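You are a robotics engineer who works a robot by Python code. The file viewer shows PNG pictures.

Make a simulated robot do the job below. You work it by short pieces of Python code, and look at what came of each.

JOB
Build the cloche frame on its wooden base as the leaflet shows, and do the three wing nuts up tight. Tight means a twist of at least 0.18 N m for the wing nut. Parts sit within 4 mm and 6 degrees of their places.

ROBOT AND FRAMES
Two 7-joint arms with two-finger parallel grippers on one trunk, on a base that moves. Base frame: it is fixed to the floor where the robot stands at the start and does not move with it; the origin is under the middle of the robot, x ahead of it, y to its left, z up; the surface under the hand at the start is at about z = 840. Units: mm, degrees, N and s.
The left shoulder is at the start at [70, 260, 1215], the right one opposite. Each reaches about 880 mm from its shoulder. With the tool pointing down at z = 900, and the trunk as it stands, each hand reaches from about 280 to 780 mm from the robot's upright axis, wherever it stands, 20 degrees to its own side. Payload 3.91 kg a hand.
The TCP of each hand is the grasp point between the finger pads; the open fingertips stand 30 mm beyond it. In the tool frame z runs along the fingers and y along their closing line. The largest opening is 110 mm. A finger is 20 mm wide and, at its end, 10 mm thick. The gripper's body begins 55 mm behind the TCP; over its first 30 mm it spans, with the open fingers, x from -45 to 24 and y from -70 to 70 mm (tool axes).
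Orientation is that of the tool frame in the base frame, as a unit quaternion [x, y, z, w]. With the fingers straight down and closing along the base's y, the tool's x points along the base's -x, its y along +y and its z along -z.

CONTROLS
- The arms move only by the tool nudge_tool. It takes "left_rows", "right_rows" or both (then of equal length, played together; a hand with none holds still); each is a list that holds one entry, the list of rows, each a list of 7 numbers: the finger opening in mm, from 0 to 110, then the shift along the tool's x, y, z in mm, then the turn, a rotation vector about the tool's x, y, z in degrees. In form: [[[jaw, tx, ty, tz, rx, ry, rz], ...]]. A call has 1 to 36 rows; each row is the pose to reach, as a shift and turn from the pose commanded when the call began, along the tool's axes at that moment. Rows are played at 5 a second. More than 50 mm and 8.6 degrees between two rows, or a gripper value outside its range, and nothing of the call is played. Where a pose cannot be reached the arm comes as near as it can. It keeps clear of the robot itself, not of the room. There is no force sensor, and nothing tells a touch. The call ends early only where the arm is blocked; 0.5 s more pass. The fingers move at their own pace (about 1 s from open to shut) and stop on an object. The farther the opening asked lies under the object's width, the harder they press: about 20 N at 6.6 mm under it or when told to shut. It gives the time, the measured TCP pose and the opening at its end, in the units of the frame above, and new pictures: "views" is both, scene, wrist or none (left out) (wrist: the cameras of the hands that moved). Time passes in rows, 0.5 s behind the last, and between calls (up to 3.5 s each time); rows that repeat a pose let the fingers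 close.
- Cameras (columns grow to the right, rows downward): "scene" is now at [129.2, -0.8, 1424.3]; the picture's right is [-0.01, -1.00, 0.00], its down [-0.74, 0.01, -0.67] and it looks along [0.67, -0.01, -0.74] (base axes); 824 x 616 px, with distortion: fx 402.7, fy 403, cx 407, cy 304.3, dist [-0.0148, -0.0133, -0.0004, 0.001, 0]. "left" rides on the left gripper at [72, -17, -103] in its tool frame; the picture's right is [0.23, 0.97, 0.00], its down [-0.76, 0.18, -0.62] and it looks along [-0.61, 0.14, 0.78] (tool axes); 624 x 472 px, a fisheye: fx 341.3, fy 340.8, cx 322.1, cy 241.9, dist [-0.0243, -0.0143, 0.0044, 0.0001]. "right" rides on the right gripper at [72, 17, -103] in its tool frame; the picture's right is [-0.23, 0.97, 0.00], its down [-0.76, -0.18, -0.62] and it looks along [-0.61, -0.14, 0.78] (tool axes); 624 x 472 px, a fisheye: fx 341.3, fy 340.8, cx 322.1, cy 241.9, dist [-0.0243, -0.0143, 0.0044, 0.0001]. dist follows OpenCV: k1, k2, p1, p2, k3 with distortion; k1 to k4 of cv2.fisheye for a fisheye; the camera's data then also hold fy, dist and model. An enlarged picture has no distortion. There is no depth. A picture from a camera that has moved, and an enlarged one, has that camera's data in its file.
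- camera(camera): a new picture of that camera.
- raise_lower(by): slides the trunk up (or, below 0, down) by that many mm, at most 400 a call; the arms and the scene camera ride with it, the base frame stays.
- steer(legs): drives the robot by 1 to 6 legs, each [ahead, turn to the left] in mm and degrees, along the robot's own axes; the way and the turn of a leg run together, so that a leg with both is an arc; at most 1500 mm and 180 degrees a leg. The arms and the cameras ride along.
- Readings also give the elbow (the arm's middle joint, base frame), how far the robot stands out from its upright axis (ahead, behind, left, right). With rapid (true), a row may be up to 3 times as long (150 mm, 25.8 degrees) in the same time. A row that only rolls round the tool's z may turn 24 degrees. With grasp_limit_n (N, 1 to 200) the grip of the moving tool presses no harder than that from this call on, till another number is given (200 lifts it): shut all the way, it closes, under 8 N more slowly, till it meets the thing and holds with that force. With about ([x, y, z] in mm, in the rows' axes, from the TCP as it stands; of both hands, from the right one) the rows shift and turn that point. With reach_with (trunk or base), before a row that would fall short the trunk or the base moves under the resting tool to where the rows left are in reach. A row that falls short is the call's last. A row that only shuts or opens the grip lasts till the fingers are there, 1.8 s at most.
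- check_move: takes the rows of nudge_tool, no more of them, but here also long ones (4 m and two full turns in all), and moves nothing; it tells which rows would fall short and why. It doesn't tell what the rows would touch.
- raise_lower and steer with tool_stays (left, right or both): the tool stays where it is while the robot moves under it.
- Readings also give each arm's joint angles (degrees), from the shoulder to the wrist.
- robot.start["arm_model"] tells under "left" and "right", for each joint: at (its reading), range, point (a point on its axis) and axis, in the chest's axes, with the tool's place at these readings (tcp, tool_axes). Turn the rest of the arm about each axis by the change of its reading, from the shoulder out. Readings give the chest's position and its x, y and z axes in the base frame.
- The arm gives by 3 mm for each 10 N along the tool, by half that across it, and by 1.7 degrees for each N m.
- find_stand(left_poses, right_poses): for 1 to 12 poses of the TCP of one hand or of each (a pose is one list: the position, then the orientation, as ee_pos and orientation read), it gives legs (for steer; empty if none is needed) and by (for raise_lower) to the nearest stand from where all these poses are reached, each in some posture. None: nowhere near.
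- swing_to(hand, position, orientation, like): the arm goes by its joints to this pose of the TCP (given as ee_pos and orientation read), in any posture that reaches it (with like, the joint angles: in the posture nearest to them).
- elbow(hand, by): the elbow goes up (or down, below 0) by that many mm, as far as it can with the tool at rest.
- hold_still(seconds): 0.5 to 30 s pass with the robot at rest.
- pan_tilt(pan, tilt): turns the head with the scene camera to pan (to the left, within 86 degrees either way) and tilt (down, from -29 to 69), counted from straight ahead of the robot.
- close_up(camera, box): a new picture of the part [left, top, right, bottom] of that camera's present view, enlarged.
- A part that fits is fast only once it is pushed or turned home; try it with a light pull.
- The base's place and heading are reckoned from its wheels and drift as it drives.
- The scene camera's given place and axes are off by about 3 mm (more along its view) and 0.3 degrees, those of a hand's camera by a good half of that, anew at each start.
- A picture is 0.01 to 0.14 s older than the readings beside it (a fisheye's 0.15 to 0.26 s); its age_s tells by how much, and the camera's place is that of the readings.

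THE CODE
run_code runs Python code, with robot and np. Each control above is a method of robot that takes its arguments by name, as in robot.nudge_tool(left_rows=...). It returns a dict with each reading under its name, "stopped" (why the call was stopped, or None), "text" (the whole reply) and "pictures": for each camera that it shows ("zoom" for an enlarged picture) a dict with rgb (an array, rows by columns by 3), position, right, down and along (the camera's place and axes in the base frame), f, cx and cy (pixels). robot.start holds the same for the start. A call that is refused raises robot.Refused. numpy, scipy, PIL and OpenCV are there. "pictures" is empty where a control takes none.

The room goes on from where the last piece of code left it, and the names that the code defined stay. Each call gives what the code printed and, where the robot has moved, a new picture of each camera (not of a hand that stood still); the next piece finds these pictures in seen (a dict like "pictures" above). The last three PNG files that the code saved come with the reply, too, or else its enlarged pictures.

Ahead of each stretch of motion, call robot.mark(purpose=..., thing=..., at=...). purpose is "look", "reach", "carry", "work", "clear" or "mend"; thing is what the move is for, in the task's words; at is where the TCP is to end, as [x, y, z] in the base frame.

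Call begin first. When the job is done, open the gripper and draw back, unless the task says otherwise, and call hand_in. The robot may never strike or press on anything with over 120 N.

Request:
begin()

```text
The code runs in /workdir/runs/start0.
t: 0.0
left_ee_pos: [593.8, 206.3, 1129.1]
left_orientation: [0.0, 1.0, 0.0, 0.0]
left_opening: 110.2
left_joint angles: [120.6, 17.7, -114.2, 76.6, -83.7, 31.4, 144.4]
left_elbow: [393.5, 347.7, 1394.3]
right_ee_pos: [565.3, -318.4, 1170.1]
right_orientation: [0.0, 1.0, 0.0, 0.0]
right_opening: 110.1
right_joint angles: [130.9, 28.9, -124.2, 82.6, -83.6, 36.1, 135.0]
right_elbow: [340.2, -418.7, 1426.5]
trunk travel left (down, up): [-725.0, 215.0]
robot x, y, heading: [2.1, -2.5, -0.2]
stands out: [647.0, 284.0, 429.0, 504.0]
chest position: [1.0, -0.1, 1214.3]
chest axes: [[1.0, 0.0, -0.0002], [0.0, 1.0, 0.0001], [0.0002, -0.0001, 1.0]]
head pan, tilt: [-0.6, 47.9]
at 0 s; pictures: scene, right, left
```

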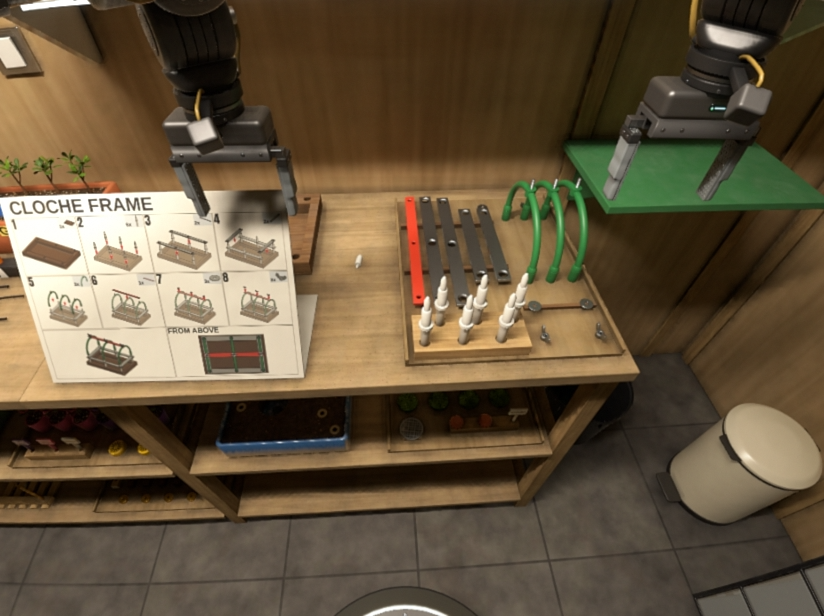

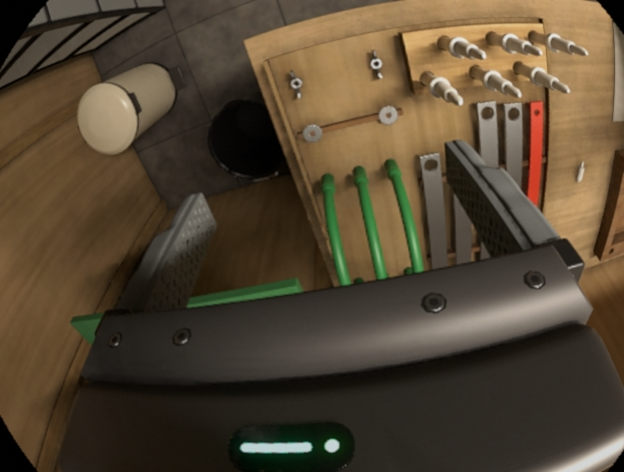

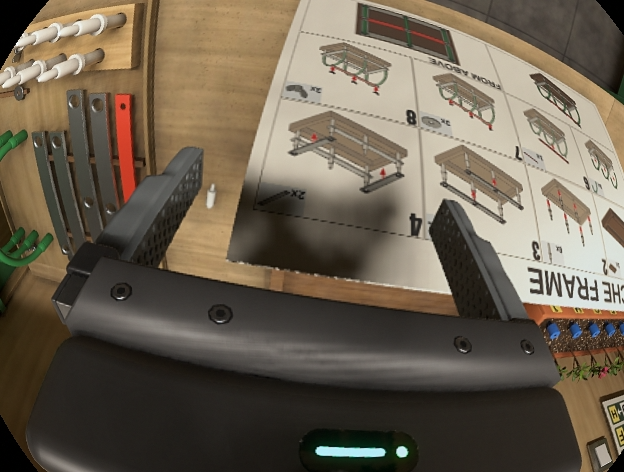

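```python
from PIL import Image
def save(p,name):
    Image.fromarray(p['rgb'] if isinstance(p,dict) else p).save(name)
r=robot.close_up(camera='scene',box=[0,185,160,305]); save(r['pictures']['zoom'],'a.png'); print(r['text'])
r=robot.close_up(camera='scene',box=[140,185,310,305]); save(r['pictures']['zoom'],'b.png')
r=robot.close_up(camera='scene',box=[20,265,310,385]); save(r['pictures']['zoom'],'c.png')
print(robot.start.keys())
print(robot.start['arm_model'])
```

```text
4.72 times; it has an f, cx and cy of its own
dict_keys(['stopped', 'text', 't', 'left_ee_pos', 'left_orientation', 'left_opening', 'left_joint angles', 'left_elbow', 'right_ee_pos', 'right_orientation', 'right_opening', 'right_joint angles', 'right_elbow', 'trunk travel left (down, up)', 'robot x, y, heading', 'stands out', 'chest position', 'chest axes', 'head pan, tilt', 'pictures', 'arm_model'])
{'left': {'at': [120.56, 17.68, -114.22, 76.58, -83.65, 31.37, 144.41], 'range': [[-66.0, 170.0], [-23.0, 147.0], [-147.0, 147.0], [2.0, 144.0], [-84.0, 84.0], [-115.0, 115.0], [-172.0, 172.0]], 'point': [[69.8, 187.9, 0.1], [69.8, 260.2, 0.1], [162.9, 294.7, 55.1], [394.0, 348.2, 176.9], [560.7, 183.8, 171.2], [593.5, 207.3, 105.0], [593.5, 207.3, 50.0]], 'axis': [[0.0, -1.0, 0.0001], [-0.5086, 0.0, 0.861], [-0.8203, -0.3037, -0.4846], [0.3566, 0.3908, -0.8486], [-0.6942, -0.4971, -0.5206], [-0.582, 0.8132, -0.0003], [-0.0002, 0.0003, 1.0]], 'slides': [False, False, False, False, False, False, False], 'tcp': [593.5, 207.3, -85.0], 'tool_axes': [[-1.0, -0.0001, -0.0002], [-0.0001, 1.0, -0.0003], [0.0002, -0.0003, -1.0]]}, 'right': {'at': [130.85, 28.86, -124.24, 82.62, -83.65, 36.12, 134.96], 'range': [[-66.0, 170.0], [-23.0, 147.0], [-147.0, 147.0], [2.0, 144.0], [-84.0, 84.0], [-115.0, 115.0], [-172.0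, 172.0]], 'point': [[69.8, -187.7, 0.1], [69.8, -260.1, 0.1], [144.9, -314.9, 65.2], [341.1, -420.3, 211.8], [532.8, -285.8, 209.4], [565.0, -318.1, 146.7], [565.0, -318.1, 91.7]], 'axis': [[0.0, -1.0, 0.0001], [0.6543, 0.0, -0.7562], [0.6623, -0.4826, 0.5731], [-0.3355, 0.4928, 0.8028], [0.5707, -0.5717, 0.5894], [0.7077, 0.7065, -0.0001], [-0.0002, 0.0, -1.0]], 'slides': [False, False, False, False, False, False, False], 'tcp': [565.0, -318.1, -43.3], 'tool_axes': [[-1.0, 0.0002, 0.0002], [0.0002, 1.0, 0.0], [-0.0002, 0.0, -1.0]]}}
at 0 s; pictures: a.png, b.png, c.png
```

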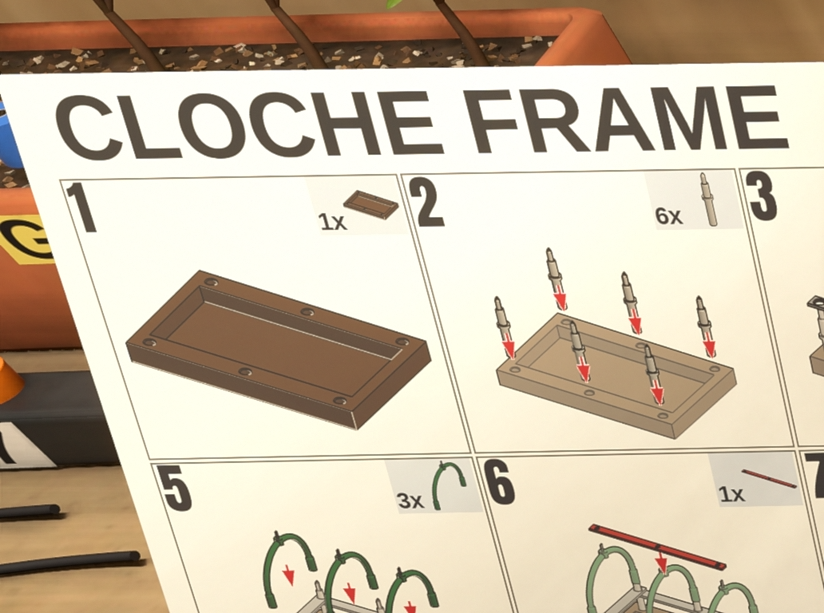

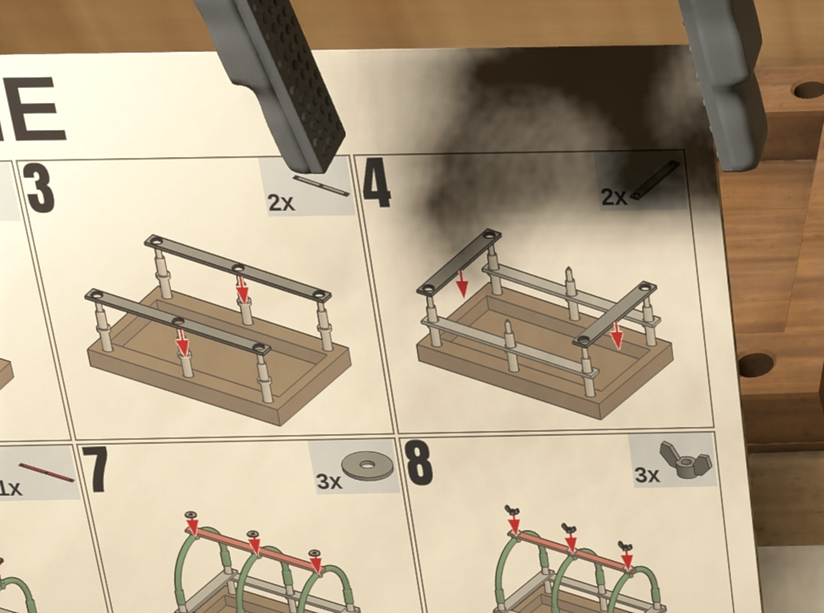

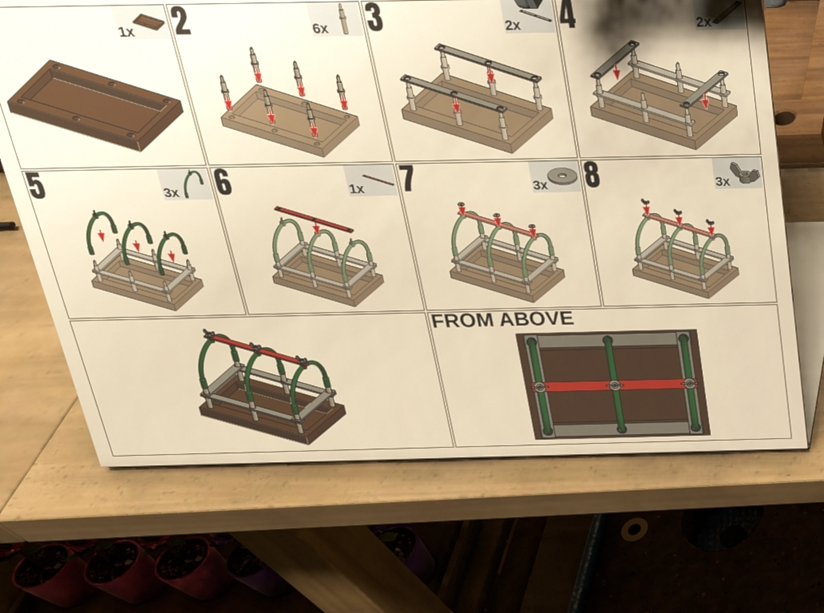

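```python
r=robot.close_up(camera='scene',box=[385,170,635,370]); save(r['pictures']['zoom'],'a.png'); print(r['text'])
r=robot.close_up(camera='scene',box=[400,265,540,365]); save(r['pictures']['zoom'],'b.png')
r=robot.close_up(camera='scene',box=[490,260,630,365]); save(r['pictures']['zoom'],'c.png')
print({k:v for k,v in r['pictures']['zoom'].items() if k!='rgb'})
for c,p in robot.start['pictures'].items(): print(c,{k:v for k,v in p.items() if k!='rgb'})
```

```text
3.05 times; it has an f, cx and cy of its own
{'position': array([ 1.2920e+02, -8.0000e-01,  1.4243e+03]), 'right': array([-0.0103, -0.9999,  0.    ]), 'down': array([-0.7422,  0.0077, -0.6701]), 'along': array([ 0.6701, -0.0069, -0.7422]), 'f': 2341.9, 'cx': -480.9, 'cy': 258.3, 'age_s': 0.035}
scene {'position': array([ 1.2920e+02, -8.0000e-01,  1.4243e+03]), 'right': array([-0.0103, -0.9999,  0.    ]), 'down': array([-0.7422,  0.0077, -0.6701]), 'along': array([ 0.6701, -0.0069, -0.7422]), 'f': 402.7, 'cx': 407.0, 'cy': 304.3, 'fy': 403.0, 'dist': array([-0.0148, -0.0133, -0.0004,  0.001 ,  0.    ]), 'model': 'radial', 'age_s': 0.035}
right {'position': array([ 491.5, -301.7, 1273.6]), 'right': array([0.2291, 0.9734, 0.0023]), 'down': array([ 0.7615, -0.1807,  0.6225]), 'along': array([ 0.6062, -0.1409, -0.7827]), 'f': 341.3, 'cx': 322.1, 'cy': 241.9, 'fy': 340.8, 'dist': array([-0.0243, -0.0143,  0.0044,  0.0001]), 'model': 'fisheye', 'age_s': 0.171}
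left {'position': array([ 520.7,  190.7, 1233.7]), 'right': array([-2.271e-01,  9.739e-01, -9.000e-04]), 'down': array([0.7616, 0.1782, 0.6231]), 'along': array([ 0.607 ,  0.1408, -0.7821]), 'f': 341.3, 'cx': 322.1, 'cy': 241.9, 'fy': 340.8, 'dist': array([-0.0243, -0.0143,  0.0044,  0.0001]), 'model': 'fisheye', 'age_s': 0.191}
at 0 s; pictures: a.png, b.png, c.png
```

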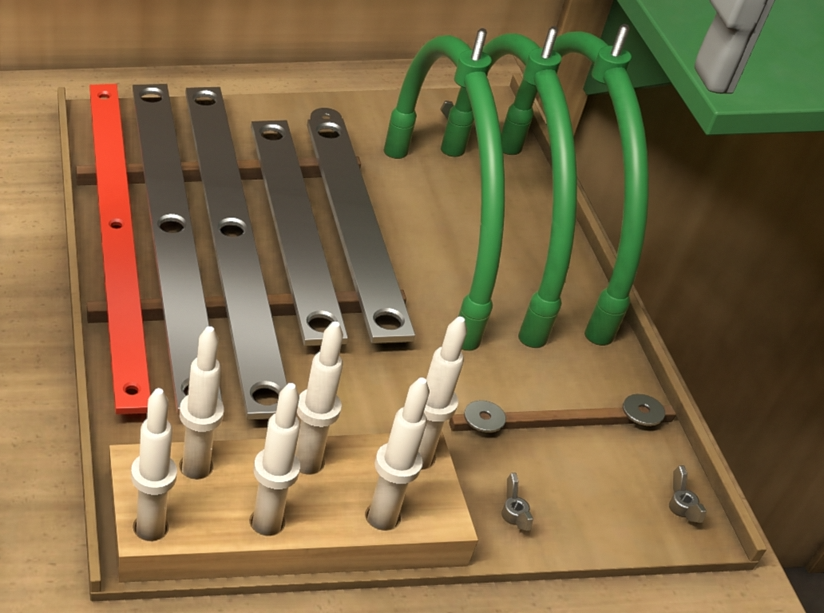

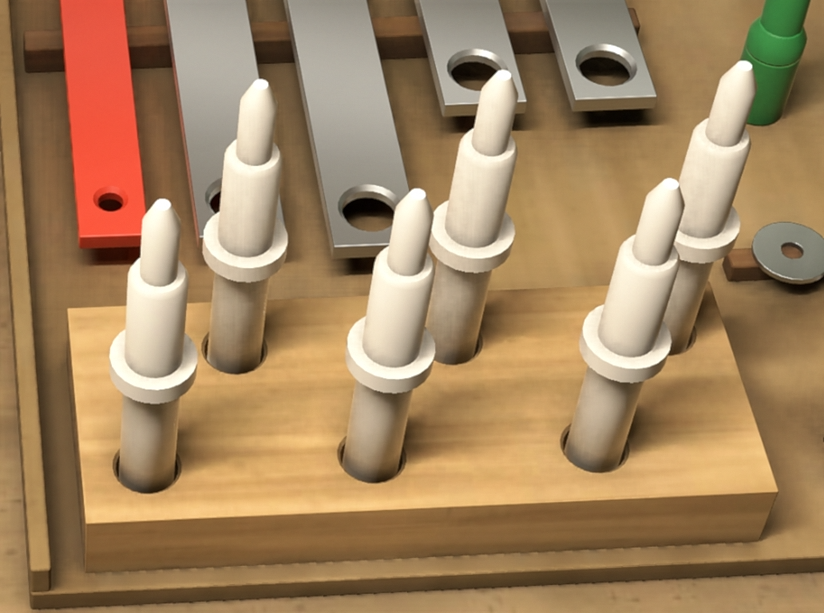

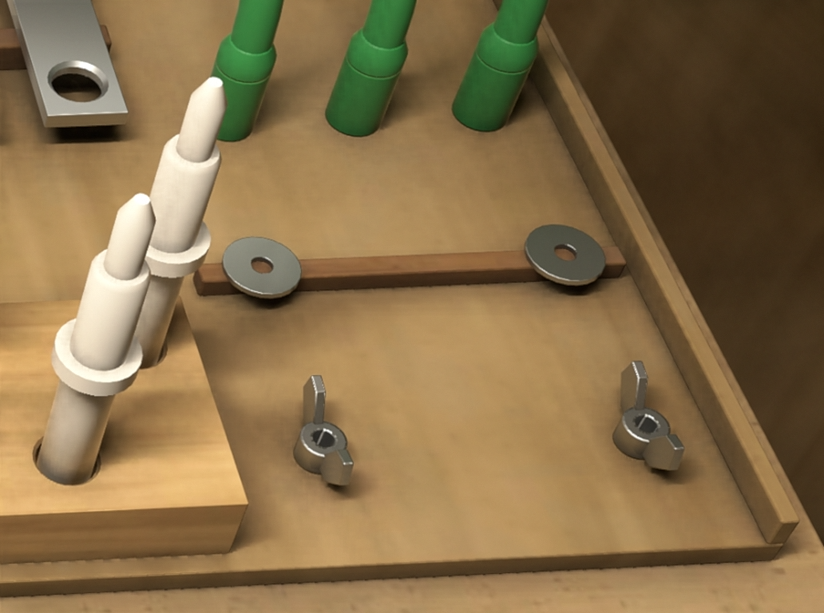

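```python
r=robot.close_up(camera='scene',box=[260,180,400,300]); save(r['pictures']['zoom'],'a.png'); print(r['text'])
r=robot.close_up(camera='scene',box=[480,165,620,290]); save(r['pictures']['zoom'],'b.png')
r=robot.close_up(camera='scene',box=[165,280,300,380]); save(r['pictures']['zoom'],'c.png')
```

```text
5.09 times; it has an f, cx and cy of its own
at 0 s; pictures: a.png, b.png, c.png
```

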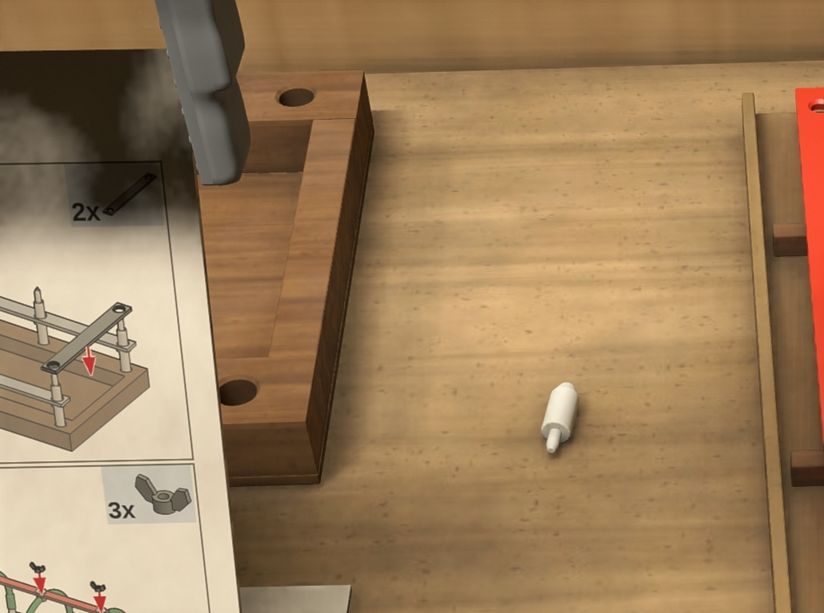

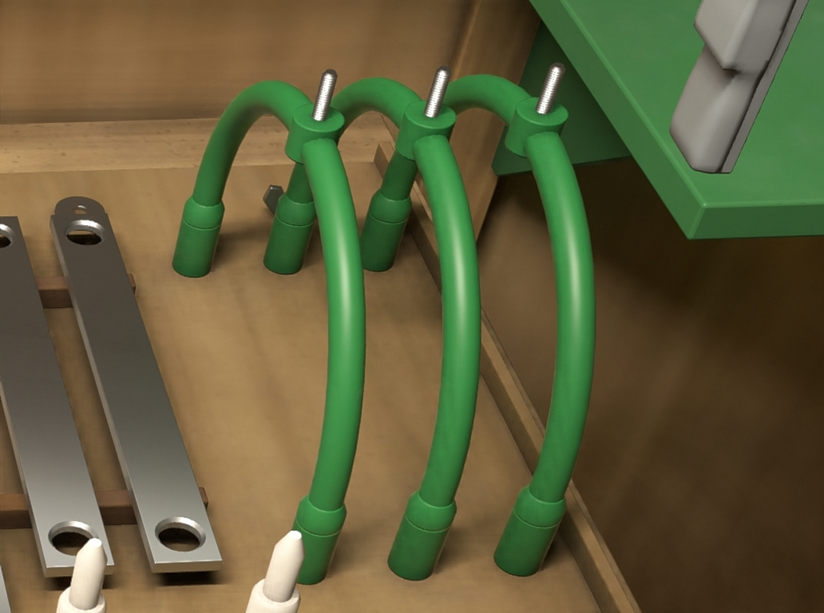

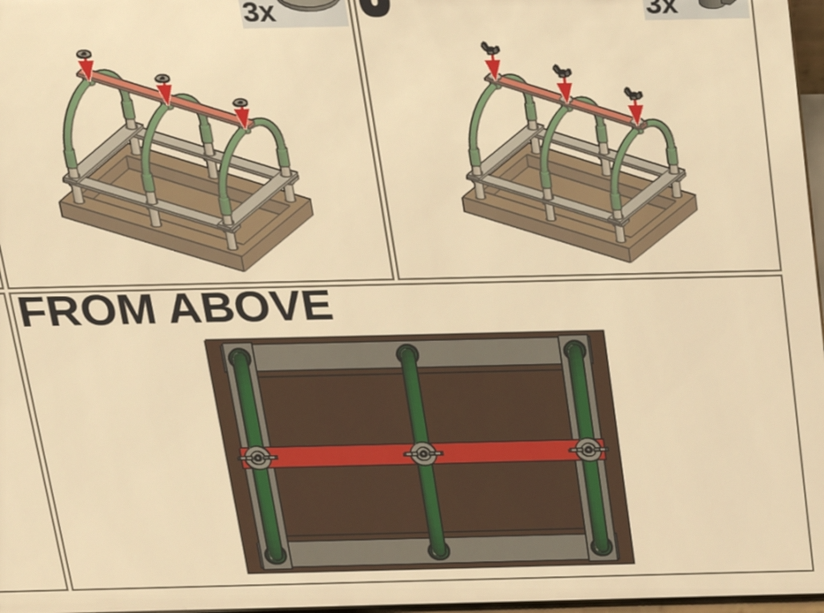

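```python
import cv2
from scipy.spatial.transform import Rotation as Rot
np.set_printoptions(precision=1,suppress=True,linewidth=150)
def Kof(p): return np.array([[p['f'],0,p['cx']],[0,p.get('fy',p['f']),p['cy']],[0,0,1.]])
def Rof(p):
    R=np.array([p['right'],p['down'],p['along']]).T
    u,s,vt=np.linalg.svd(R); return u@vt
def ray(p,uv):
    uv=np.array(uv,float).reshape(-1,1,2); K=Kof(p)
    m=p.get('model')
    if m=='fisheye': n=cv2.fisheye.undistortPoints(uv,K,np.array(p['dist'],float))
    elif m=='radial': n=cv2.undistortPoints(uv,K,np.array(p['dist'],float))
    else: n=cv2.undistortPoints(uv,K,np.zeros(5))
    n=n.reshape(-1,2); d=np.c_[n,np.ones(len(n))]@Rof(p).T
    d/=np.linalg.norm(d,axis=1)[:,None]
    return d[0] if len(d)==1 else d
def onz(p,uv,z):
    d=ray(p,uv); o=np.array(p['position'],float)
    if d.ndim==1: return o+d*(z-o[2])/d[2]
    return o+d*((z-o[2])/d[:,2])[:,None]
def proj(p,X):
    X=np.array(X,float).reshape(-1,3); c=(X-np.array(p['position']))@Rof(p); K=Kof(p); m=p.get('model')
    if m=='fisheye':
        uv,_=cv2.fisheye.projectPoints(c.reshape(-1,1,3),np.zeros(3),np.zeros(3),K,np.array(p['dist'],float))
    else:
        uv,_=cv2.projectPoints(c.reshape(-1,1,3),np.zeros(3),np.zeros(3),K,np.array(p['dist'],float) if m=='radial' else np.zeros(5))
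    uv=uv.reshape(-1,2); return uv[0] if len(uv)==1 else uv
def tri(obs):
    A=np.zeros((3,3));b=np.zeros(3)
    for p,uv in obs:
        d=ray(p,uv);M=np.eye(3)-np.outer(d,d);A+=M;b+=M@np.array(p['position'])
    X=np.linalg.solve(A,b)
    res=[float(np.linalg.norm(np.cross(ray(p,uv),X-np.array(p['position'])))) for p,uv in obs]
    return X,np.round(res,2)
def zoom(cam,box,name=None):
    p=robot.close_up(camera=cam,box=[int(v) for v in box])['pictures']['zoom']
    if name: save(p,name)
    return p
S0=robot.start['pictures']['scene'];L0=robot.start['pictures']['left'];R0=robot.start['pictures']['right']
for n,uv,z in [('table FR',(638,372),840),('table front L',(100,402),840),('table back',(350,194),840),('tray FL',(406,364),840),('tray FR',(622,353),840),('tray BL',(398,201),845),('leaf BL',(54,382),840),('leaf BR',(303,376),840),('leaf foot back',(318,295),840),('base FR bottom',(312,273),840),('base BR bot',(322,205),840),('thing',(359,261),845)]:
    print(n,onz(S0,uv,z))
print('leaf TR',tri([(S0,(281,190)),(L0,(229,260))]))
print('leaf BR',tri([(S0,(303,376)),(L0,(300,1))]))
print('thing',tri([(S0,(359,261)),(L0,(211,197)),(R0,(581,172))]))
print('shelf',tri([(S0,(607,210)),(R0,(299,281))]))
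zl=zoom('left',[200,200,420,330],'a.png')
zr=zoom('right',[400,10,600,160],'b.png')
zr2=zoom('right',[270,30,450,200],'c.png')
```

```text
table FR [ 497.  -398.5  840. ]
table front L [447.7 495.8 840. ]
table back [1044.5  138.2  840. ]
tray FL [518.1  -3.1 840. ]
tray FR [ 536.6 -385.3  840. ]
tray BL [1003.5   13.   845. ]
leaf BL [484.8 596.  840. ]
leaf BR [495.6 171.  840. ]
leaf foot back [683.6 171.4 840. ]
base FR bottom [747.5 192.9 840. ]
base BR bot [995.8 204.6 840. ]
thing [778.4  95.6 845. ]
leaf TR (array([ 634.8,  172. , 1111.2]), array([2.2, 2.2]))
leaf BR (array([504.9, 168.1, 830.6]), array([6.6, 6.6]))
thing (array([776.8,  95.1, 846.8]), array([0.4, 1.9, 1.6]))
shelf (array([ 788.6, -400.6,  963.7]), array([1.2, 1.2]))
at 0 s; pictures: a.png, b.png, c.png
```

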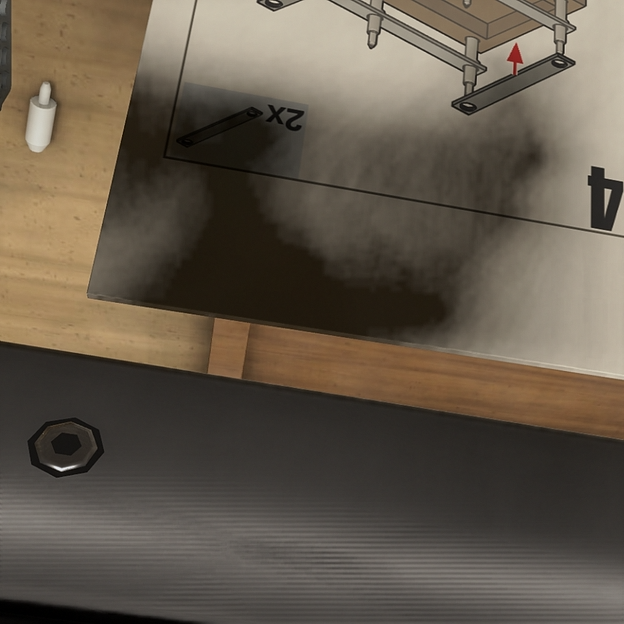

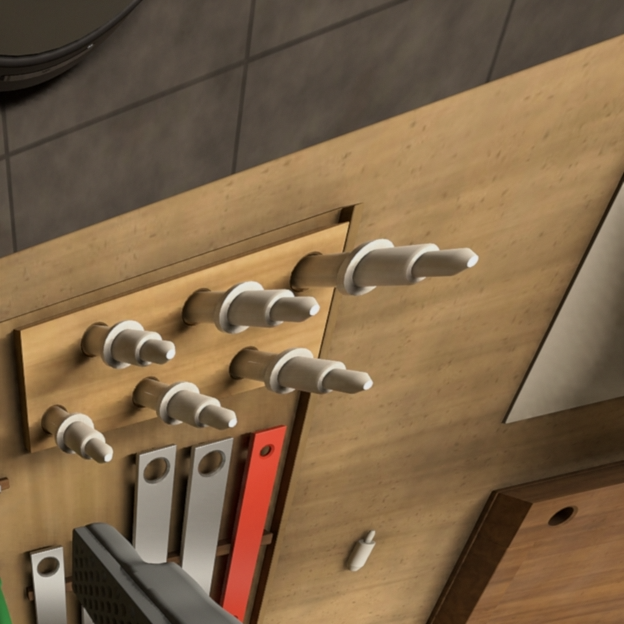

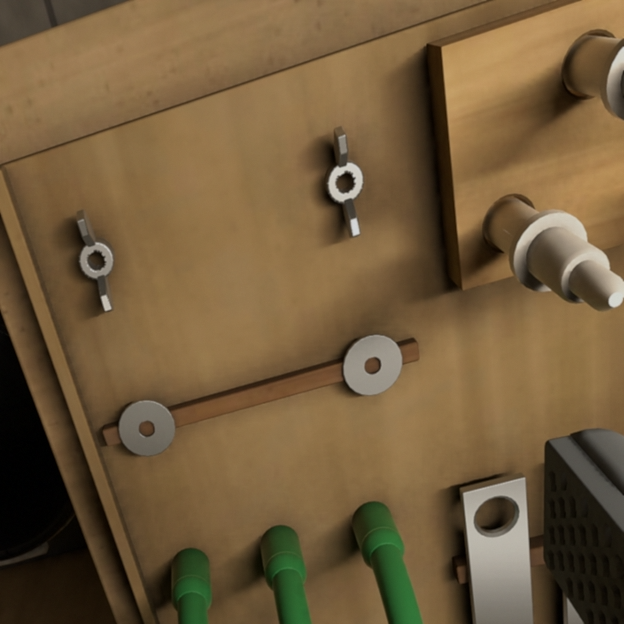

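```python
z1=zoom('scene',[0,0,280,200],'a.png')
z2=zoom('scene',[180,340,680,616],'b.png')
z3=zoom('scene',[540,0,824,260],'c.png')
```

```text
at 0 s; pictures: a.png, b.png, c.png
```

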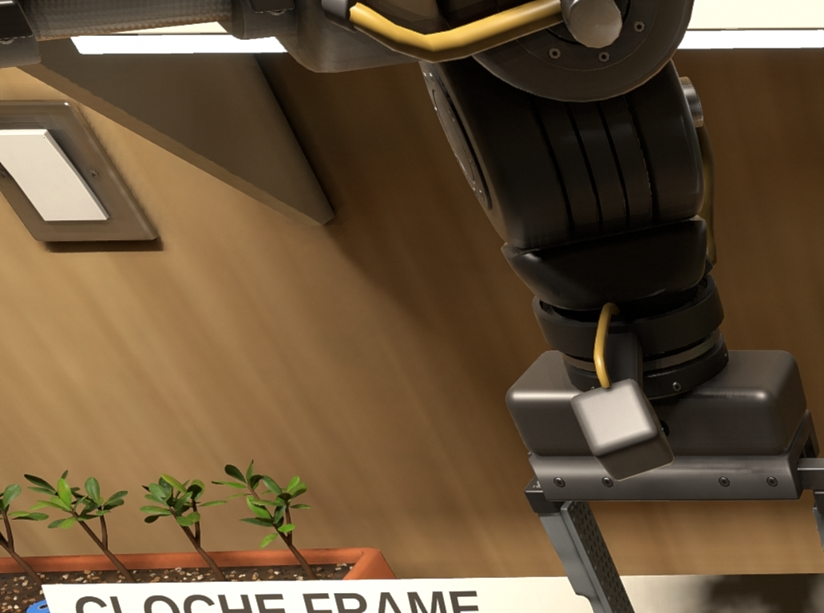

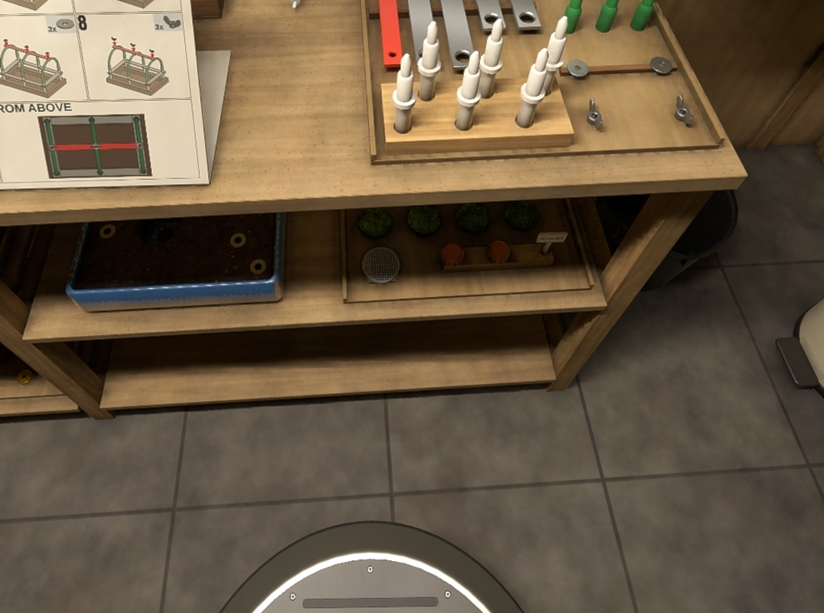

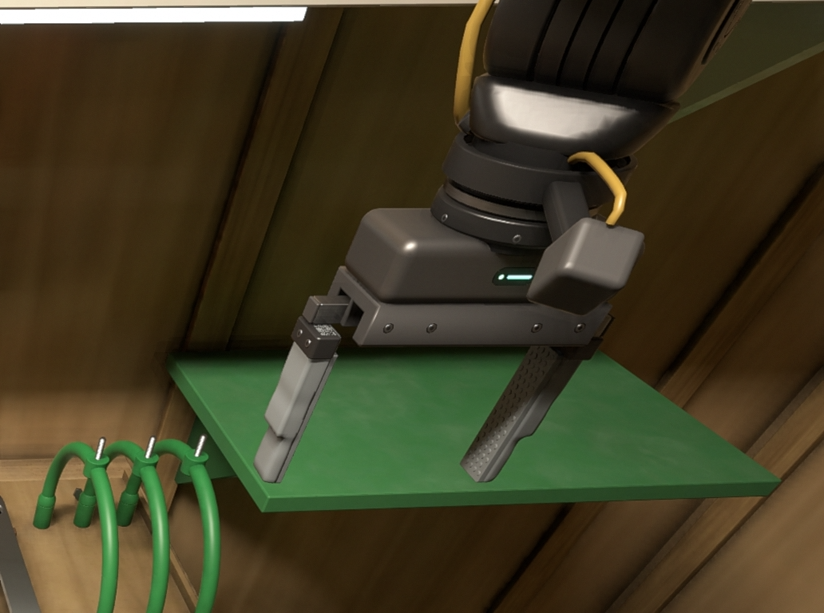

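```python
robot.mark(purpose='look',thing='room above the wooden base',at=[594,206,1129])
r=robot.pan_tilt(pan=0,tilt=22); S1=r['pictures']['scene']; print(r['text'])
print({k:v for k,v in S1.items() if k!='rgb'})
```

```text
t: 1.3
left_ee_pos: [593.8, 206.3, 1129.1]
left_orientation: [0.0, 1.0, 0.0, 0.0]
left_opening: 110.2
left_joint angles: [120.6, 17.7, -114.2, 76.6, -83.6, 31.4, 144.4]
left_elbow: [393.5, 347.7, 1394.3]
right_ee_pos: [565.3, -318.4, 1170.1]
right_orientation: [0.0, 1.0, 0.0, 0.0]
right_opening: 110.1
right_joint angles: [130.9, 28.9, -124.2, 82.6, -83.6, 36.1, 135.0]
right_elbow: [340.2, -418.7, 1426.5]
trunk travel left (down, up): [-725.0, 215.0]
robot x, y, heading: [2.1, -2.5, -0.2]
stands out: [647.0, 284.0, 429.0, 504.0]
chest position: [1.1, -0.1, 1214.3]
chest axes: [[1.0, 0.0, -0.0002], [0.0, 1.0, 0.0001], [0.0002, -0.0001, 1.0]]
head pan, tilt: [-0.1, 22.0]
{'position': array([ 143.2,   -0.1, 1463.9]), 'right': array([-0., -1., -0.]), 'down': array([-0.4,  0. , -0.9]), 'along': array([ 0.9, -0. , -0.4]), 'f': 402.7, 'cx': 407.0, 'cy': 304.3, 'fy': 403.0, 'dist': array([-0., -0., -0.,  0.,  0.]), 'model': 'radial', 'age_s': 0.041}
at 1 s; pictures: scene
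```

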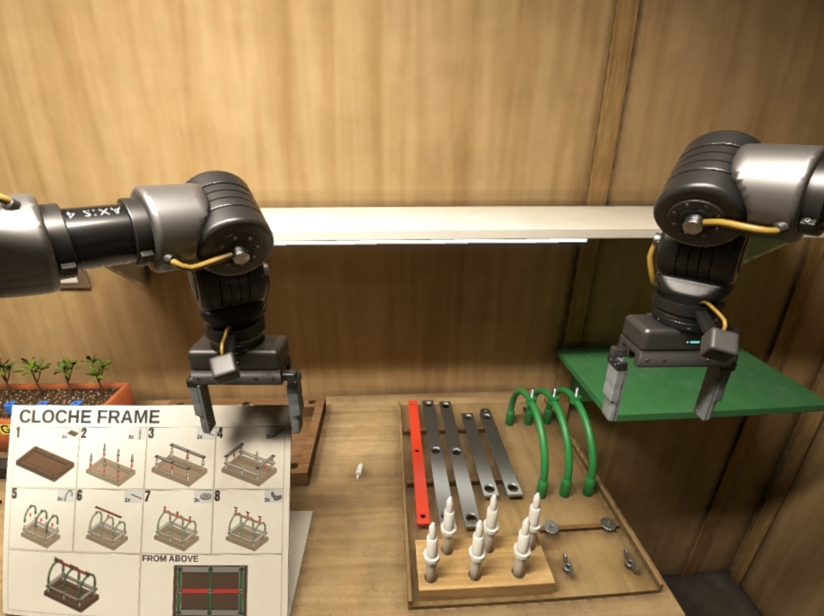

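```python
np.set_printoptions(precision=2,suppress=True,linewidth=150)
z4=zoom('scene',[520,190,680,310],'a.png')
z5=zoom('scene',[250,190,410,310],'b.png')
z6=zoom('scene',[270,380,410,490],'c.png')
def onx(p,uv,x):
    d=ray(p,uv); o=np.array(p['position'],float); return o+d*(x-o[0])/d[0]
print(onz(S1,(360,395),840), onx(S1,(400,207),1048))
```

```text
[1045.54  124.    840.  ] [1048.     14.34 1330.6 ]
at 1 s; pictures: a.png, b.png, c.png
```

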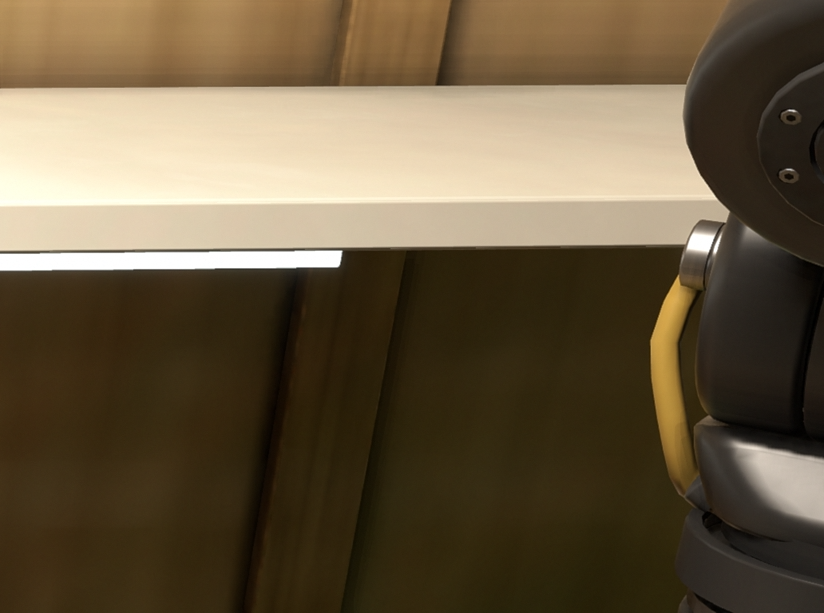

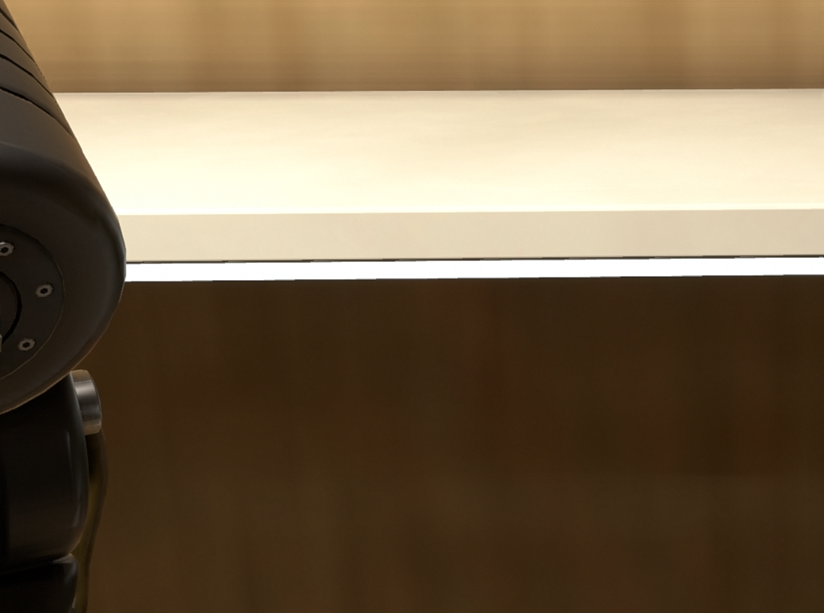

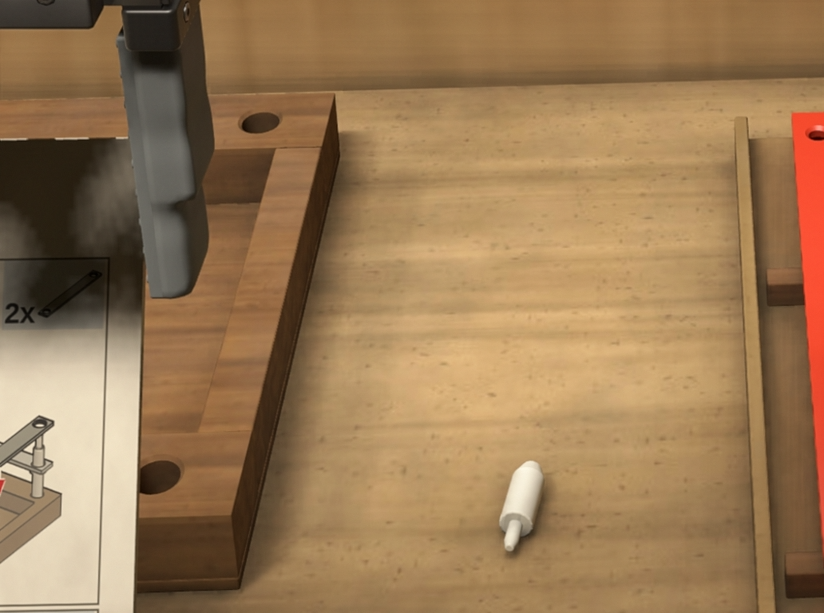

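```python
for xw in (1045,1060):
    b=onx(z5,(412,91),xw); f=onz(z5,(412,212),b[2]); u=onx(z5,(412,259),f[0]); l=onx(z5,(412,279),f[0]+20)
    print(xw,b,f,u,l)
print('lamp end',tri([(z4,(340,266)),(z3,(304,20))]))
print('bracket bottom',onx(z1,(330,222),1030))
# base
b0=onz(z6,(239,588),840); print('FR bottom',b0); t=onx(z6,(232,516),b0[0]); print('FR top',t)
for n,uv in [('BR top',(335,94)),('hole near',(158,477)),('hole far',(260,123))]: print(n,onz(z6,uv,t[2]))
print('table front', onz(z2,(746,176),840),onz(z2,(300,203),840),onz(z2,(2,213),840))
print('legs',onz(z2,(562,390),0),onz(z2,(100,417),0))
for h in (100,200,300): print('robot front',onz(z2,(370,521),h))
zz=zoom('scene',[485,375,625,505],'a.png')
zy=zoom('scene',[400,485,560,605],'b.png')
zx=zoom('scene',[395,390,535,535],'c.png')
```

```text
1045 [1045.    169.07 1330.07] [ 790.77  124.09 1330.07] [ 790.77  125.18 1314.96] [ 810.77  129.53 1303.65]
1060 [1060.    171.88 1327.84] [ 801.54  126.15 1327.84] [ 801.54  127.26 1312.48] [ 821.54  131.62 1301.06]
lamp end (array([ 804.29, -301.64, 1309.92]), array([0.54, 0.54]))
bracket bottom [1030.    610.68 1164.04]
FR bottom [738.94 192.33 840.  ]
FR top [738.94 191.73 873.09]
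BR top [989.07 202.53 873.09]
hole near [757.15 222.24 873.09]
hole far [967.21 231.72 873.09]
table front [ 495.4  -399.14  840.  ] [467.92  71.47 840.  ] [459.57 372.99 840.  ]
legs [ 515.76 -390.69    0.  ] [475.43 542.87   0.  ]
robot front [287.08   4.03 100.  ]
robot front [275.15   3.66 200.  ]
robot front [263.23   3.3  300.  ]
at 1 s; pictures: a.png, b.png, c.png
```

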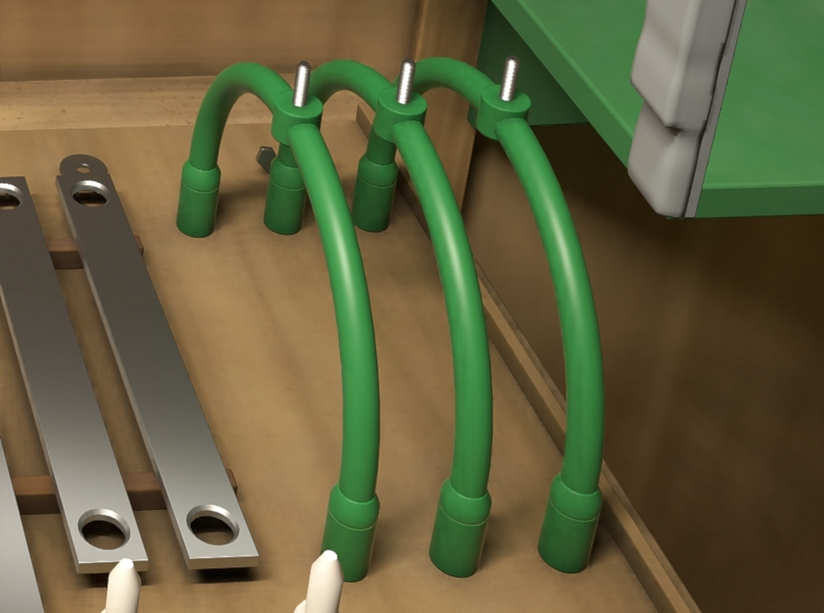

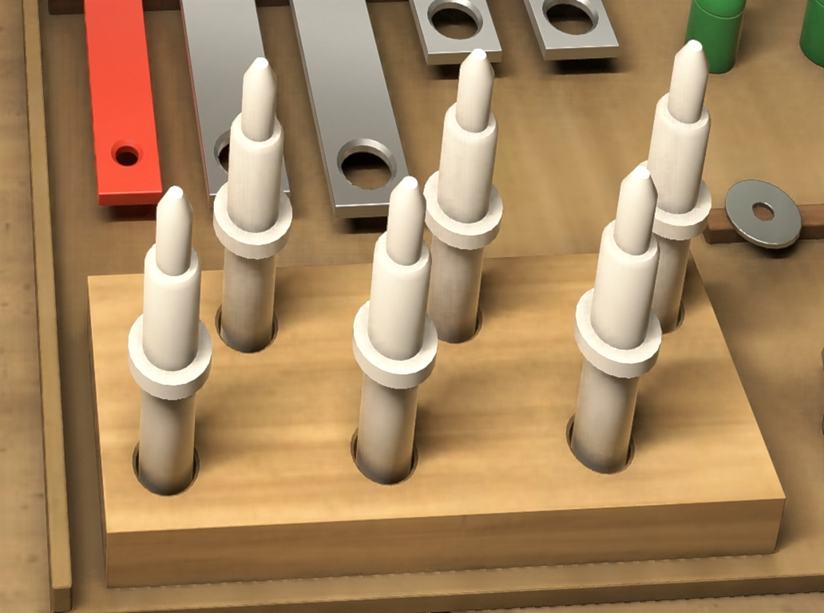

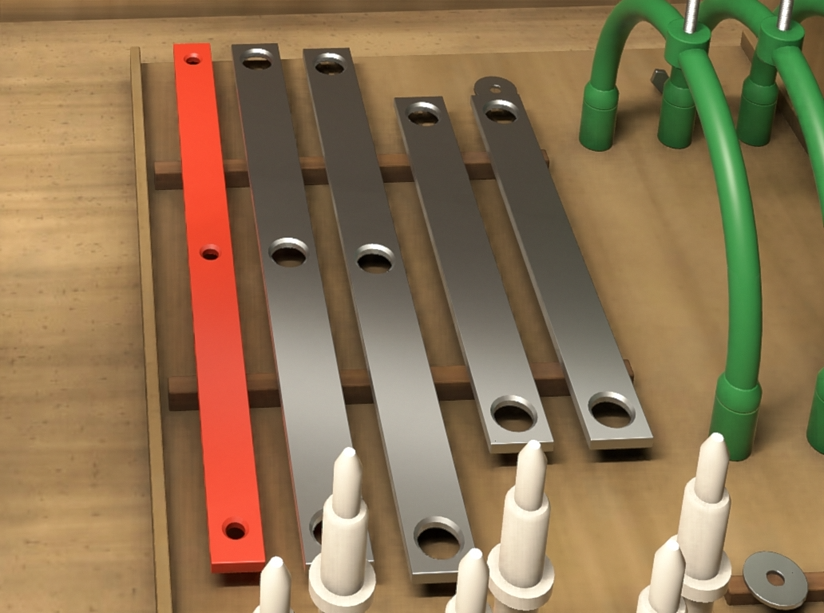

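```python
def onvert(p,uv,xy):
    d=ray(p,uv);o=np.array(p['position'],float)
    t=((np.array(xy[:2])-o[:2])@d[:2])/(d[:2]@d[:2]); return o+d*t
# posts tips
tipsS=[(175,190),(408,181),(641,169),(261,62),(479,53),(694,44)]
tipsR=[(473,259),(314,309),(170,351),(368,383),(232,421),(107,456)]
for a,b in zip(tipsS,tipsR): print('tip',tri([(zy,a),(zr,b)]))
print('rack corner top',tri([(zy,(784,497)),(zr,(20,331))]), tri([(zy,(784,497)),(zr2,(440,45))]))
print('washer',tri([(zy,(763,212)),(zr2,(373,365))]))
print('red hole',tri([(zx,(235,529)),(zr,(266,450))]))
print('long2 hole',tri([(zx,(438,537)),(zr,(156,468))]))
print('short2 hole',tri([(zx,(611,409)),(zr2,(496,516))]))
for n,uv in [('red',[(235,529),(210,252),(193,59)]),('l1',[(289,251),(257,58)]),('l2',[(438,537),(375,258),(329,63)]),('s1',[(514,412),(423,112)]),('s2',[(611,409),(500,110)])]:
    print(n,onz(zx,uv,858).round(1).tolist())
for f,b,s,s0 in [((348,565),(195,227),(303,64),(300,104)),((454,560),(282,224),(408,62),(403,101)),((562,556),(370,221),(513,58),(507,98))]:
    F=onz(zz,f,844);B=onz(zz,b,844);M=(F+B)/2; print(F,B,np.linalg.norm(F-B),onvert(zz,s,M),onvert(zz,s0,M))
print('washer3',onz(zz,(84,168),846),'nut3',onz(zz,(266,158),855))
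zq=zoom('scene',[515,380,565,420],'a.png')
zw=zoom('scene',[540,505,650,585],'b.png')
```

```text
tip (array([539.16, -35.64, 981.94]), array([0.15, 0.15]))
tip (array([ 542.49, -100.66,  981.28]), array([0.17, 0.17]))
tip (array([ 544.54, -166.38,  982.51]), array([0.46, 0.46]))
tip (array([582.56, -63.81, 981.64]), array([0.17, 0.17]))
tip (array([ 585.49, -129.24,  981.66]), array([0.02, 0.02]))
tip (array([ 588.57, -194.54,  981.51]), array([0.28, 0.28]))
rack corner top (array([ 528.91, -215.95,  869.9 ]), array([0.29, 0.29])) (array([ 528.35, -215.99,  870.34]), array([0.04, 0.04]))
washer (array([ 634.82, -247.45,  854.81]), array([0.32, 0.32]))
red hole (array([652.1 , -28.27, 862.31]), array([0.22, 0.22]))
long2 hole (array([ 646.49, -111.95,  863.35]), array([0.49, 0.49]))
short2 hole (array([ 714.05, -199.57,  862.27]), array([0.01, 0.01]))
red [[655.5, -28.6, 858.0], [818.3, -22.1, 858.0], [980.4, -15.9, 858.0]]
l1 [[818.9, -62.2, 858.0], [981.3, -54.1, 858.0]]
l2 [[651.5, -112.7, 858.0], [813.9, -105.3, 858.0], [976.3, -96.7, 858.0]]
s1 [[716.5, -156.8, 858.0], [930.3, -146.0, 858.0]]
s2 [[718.1, -201.0, 858.0], [932.0, -190.2, 858.0]]
[ 710.5  -255.72  844.  ] [ 921.71 -243.68  844.  ] 211.55961884829313 [ 816.51 -248.6  1012.57] [ 816.16 -249.54  992.6 ]
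[ 712.93 -299.66  844.  ] [ 924.02 -288.79  844.  ] 211.36798442636578 [ 818.58 -293.99 1012.15] [ 818.37 -294.47  992.55]
[ 714.88 -344.47  844.  ] [ 926.33 -334.61  844.  ] 211.68744151229336 [ 820.64 -339.47 1012.74] [ 820.39 -339.97  992.63]
washer3 [ 967.69 -195.19  846.  ] nut3 [ 964.09 -290.31  855.  ]
at 1 s; pictures: a.png, b.png
```

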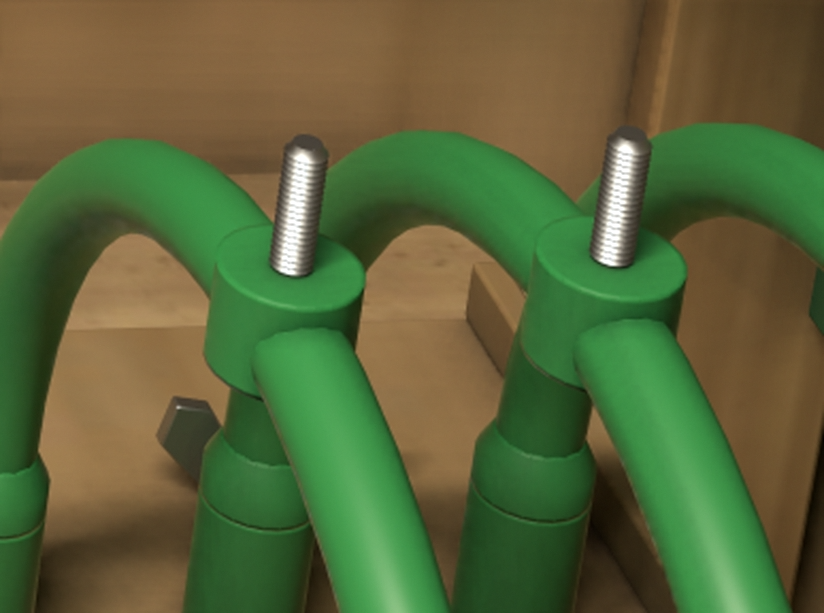

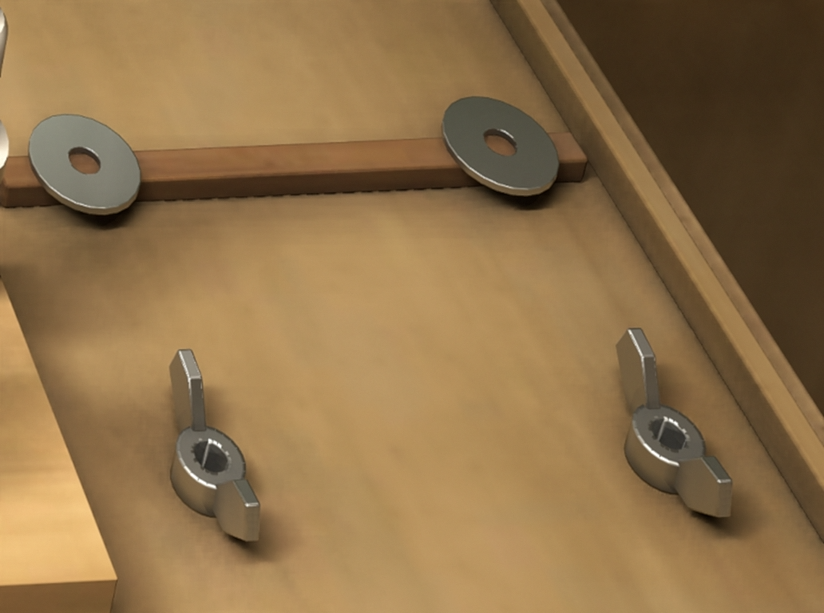

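```python
AM=robot.start['arm_model']
def fk(side,q,full=False):
    m=AM[side]; R=np.eye(3); t=np.zeros(3); pts=[];axs=[];Ts=[]
    for i in range(7):
        p=np.array(m['point'][i]);a=np.array(m['axis'][i]);a=a/np.linalg.norm(a)
        pts.append(R@p+t);axs.append(R@a)
        Ri=Rot.from_rotvec(a*np.radians(q[i]-m['at'][i])).as_matrix()
        t=R@(p-Ri@p)+t; R=R@Ri; Ts.append((R,t))
    P=R@np.array(m['tcp'])+t; A=R@np.array(m['tool_axes']).T
    if full: return P,A,np.array(pts),np.array(axs),Ts
    return P,A
P,A,pts,axs,_=fk('left',[0,0,0,0,0,0,0],True); print(P,A,pts,axs,sep='\n')
P,A,pts,axs,_=fk('left',[0,0,0,90,0,0,0],True); print(P,A,pts,axs,sep='\n')
r=robot.check_move(left_rows=[[[110,-100,-100,50,0,0,0],[110,-150,-300,100,0,20,0]]]); print(r['text']); print(r.keys())
print('right wall floor',onz(S0,(690,352),0),onz(S0,(824,490),0),onz(S0,(760,560),0),'bin',onz(S0,(700,510),0))
```

```text
[  69.96  260.06 -877.92]
[[-1. -0.  0.]
 [-0.  1. -0.]
 [-0. -0. -1.]]
[[  69.8   187.9     0.1 ]
 [  69.81  260.2     0.09]
 [  69.83  260.21 -113.41]
 [ 100.87  260.21 -378.26]
 [  69.9   260.13 -610.4 ]
 [  69.93  260.07 -687.92]
 [  69.95  260.04 -742.92]]
[[ 0. -1.  0.]
 [ 1. -0.  0.]
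 [-0.  0.  1.]
 [-0. -1.  0.]
 [ 1.  0.  0.]
 [-0. -1.  0.]
 [-0.  0.  1.]]
[ 600.54  260.13 -409.17]
[[ 0.  0.  1.]
 [-0.  1. -0.]
 [-1. -0.  0.]]
[[  69.8   187.9     0.1 ]
 [  69.81  260.2     0.09]
 [  69.83  260.21 -113.41]
 [ 100.87  260.21 -378.26]
 [ 333.02  260.17 -409.23]
 [ 410.54  260.12 -409.2 ]
 [ 465.54  260.1  -409.18]]
[[ 0. -1.  0.]
 [ 1. -0.  0.]
 [-0.  0.  1.]
 [-0. -1.  0.]
 [-0.  0.  1.]
 [-0. -1.  0.]
 [-1.  0. -0.]]
left hand would fall short: row 1, 2 (row 1: joint 3 at its end (1 is at the shoulder); short by 11.0 mm and 0.0 degrees; no clear posture reaches the last pose from here; it does with the base 300.0 mm ahead and 0.0 to the left; with reach_with the robot looks for a place from which the rows are in reach)
dict_keys(['stopped', 'text', 'left hand would fall short', 'pictures'])
right wall floor [ 1123.   -1239.29     0.  ] [  530.29 -1452.17     0.  ] [  334.04 -1097.48     0.  ] bin [ 488.82 -972.29    0.  ]
at 1 s; pictures: scene
```

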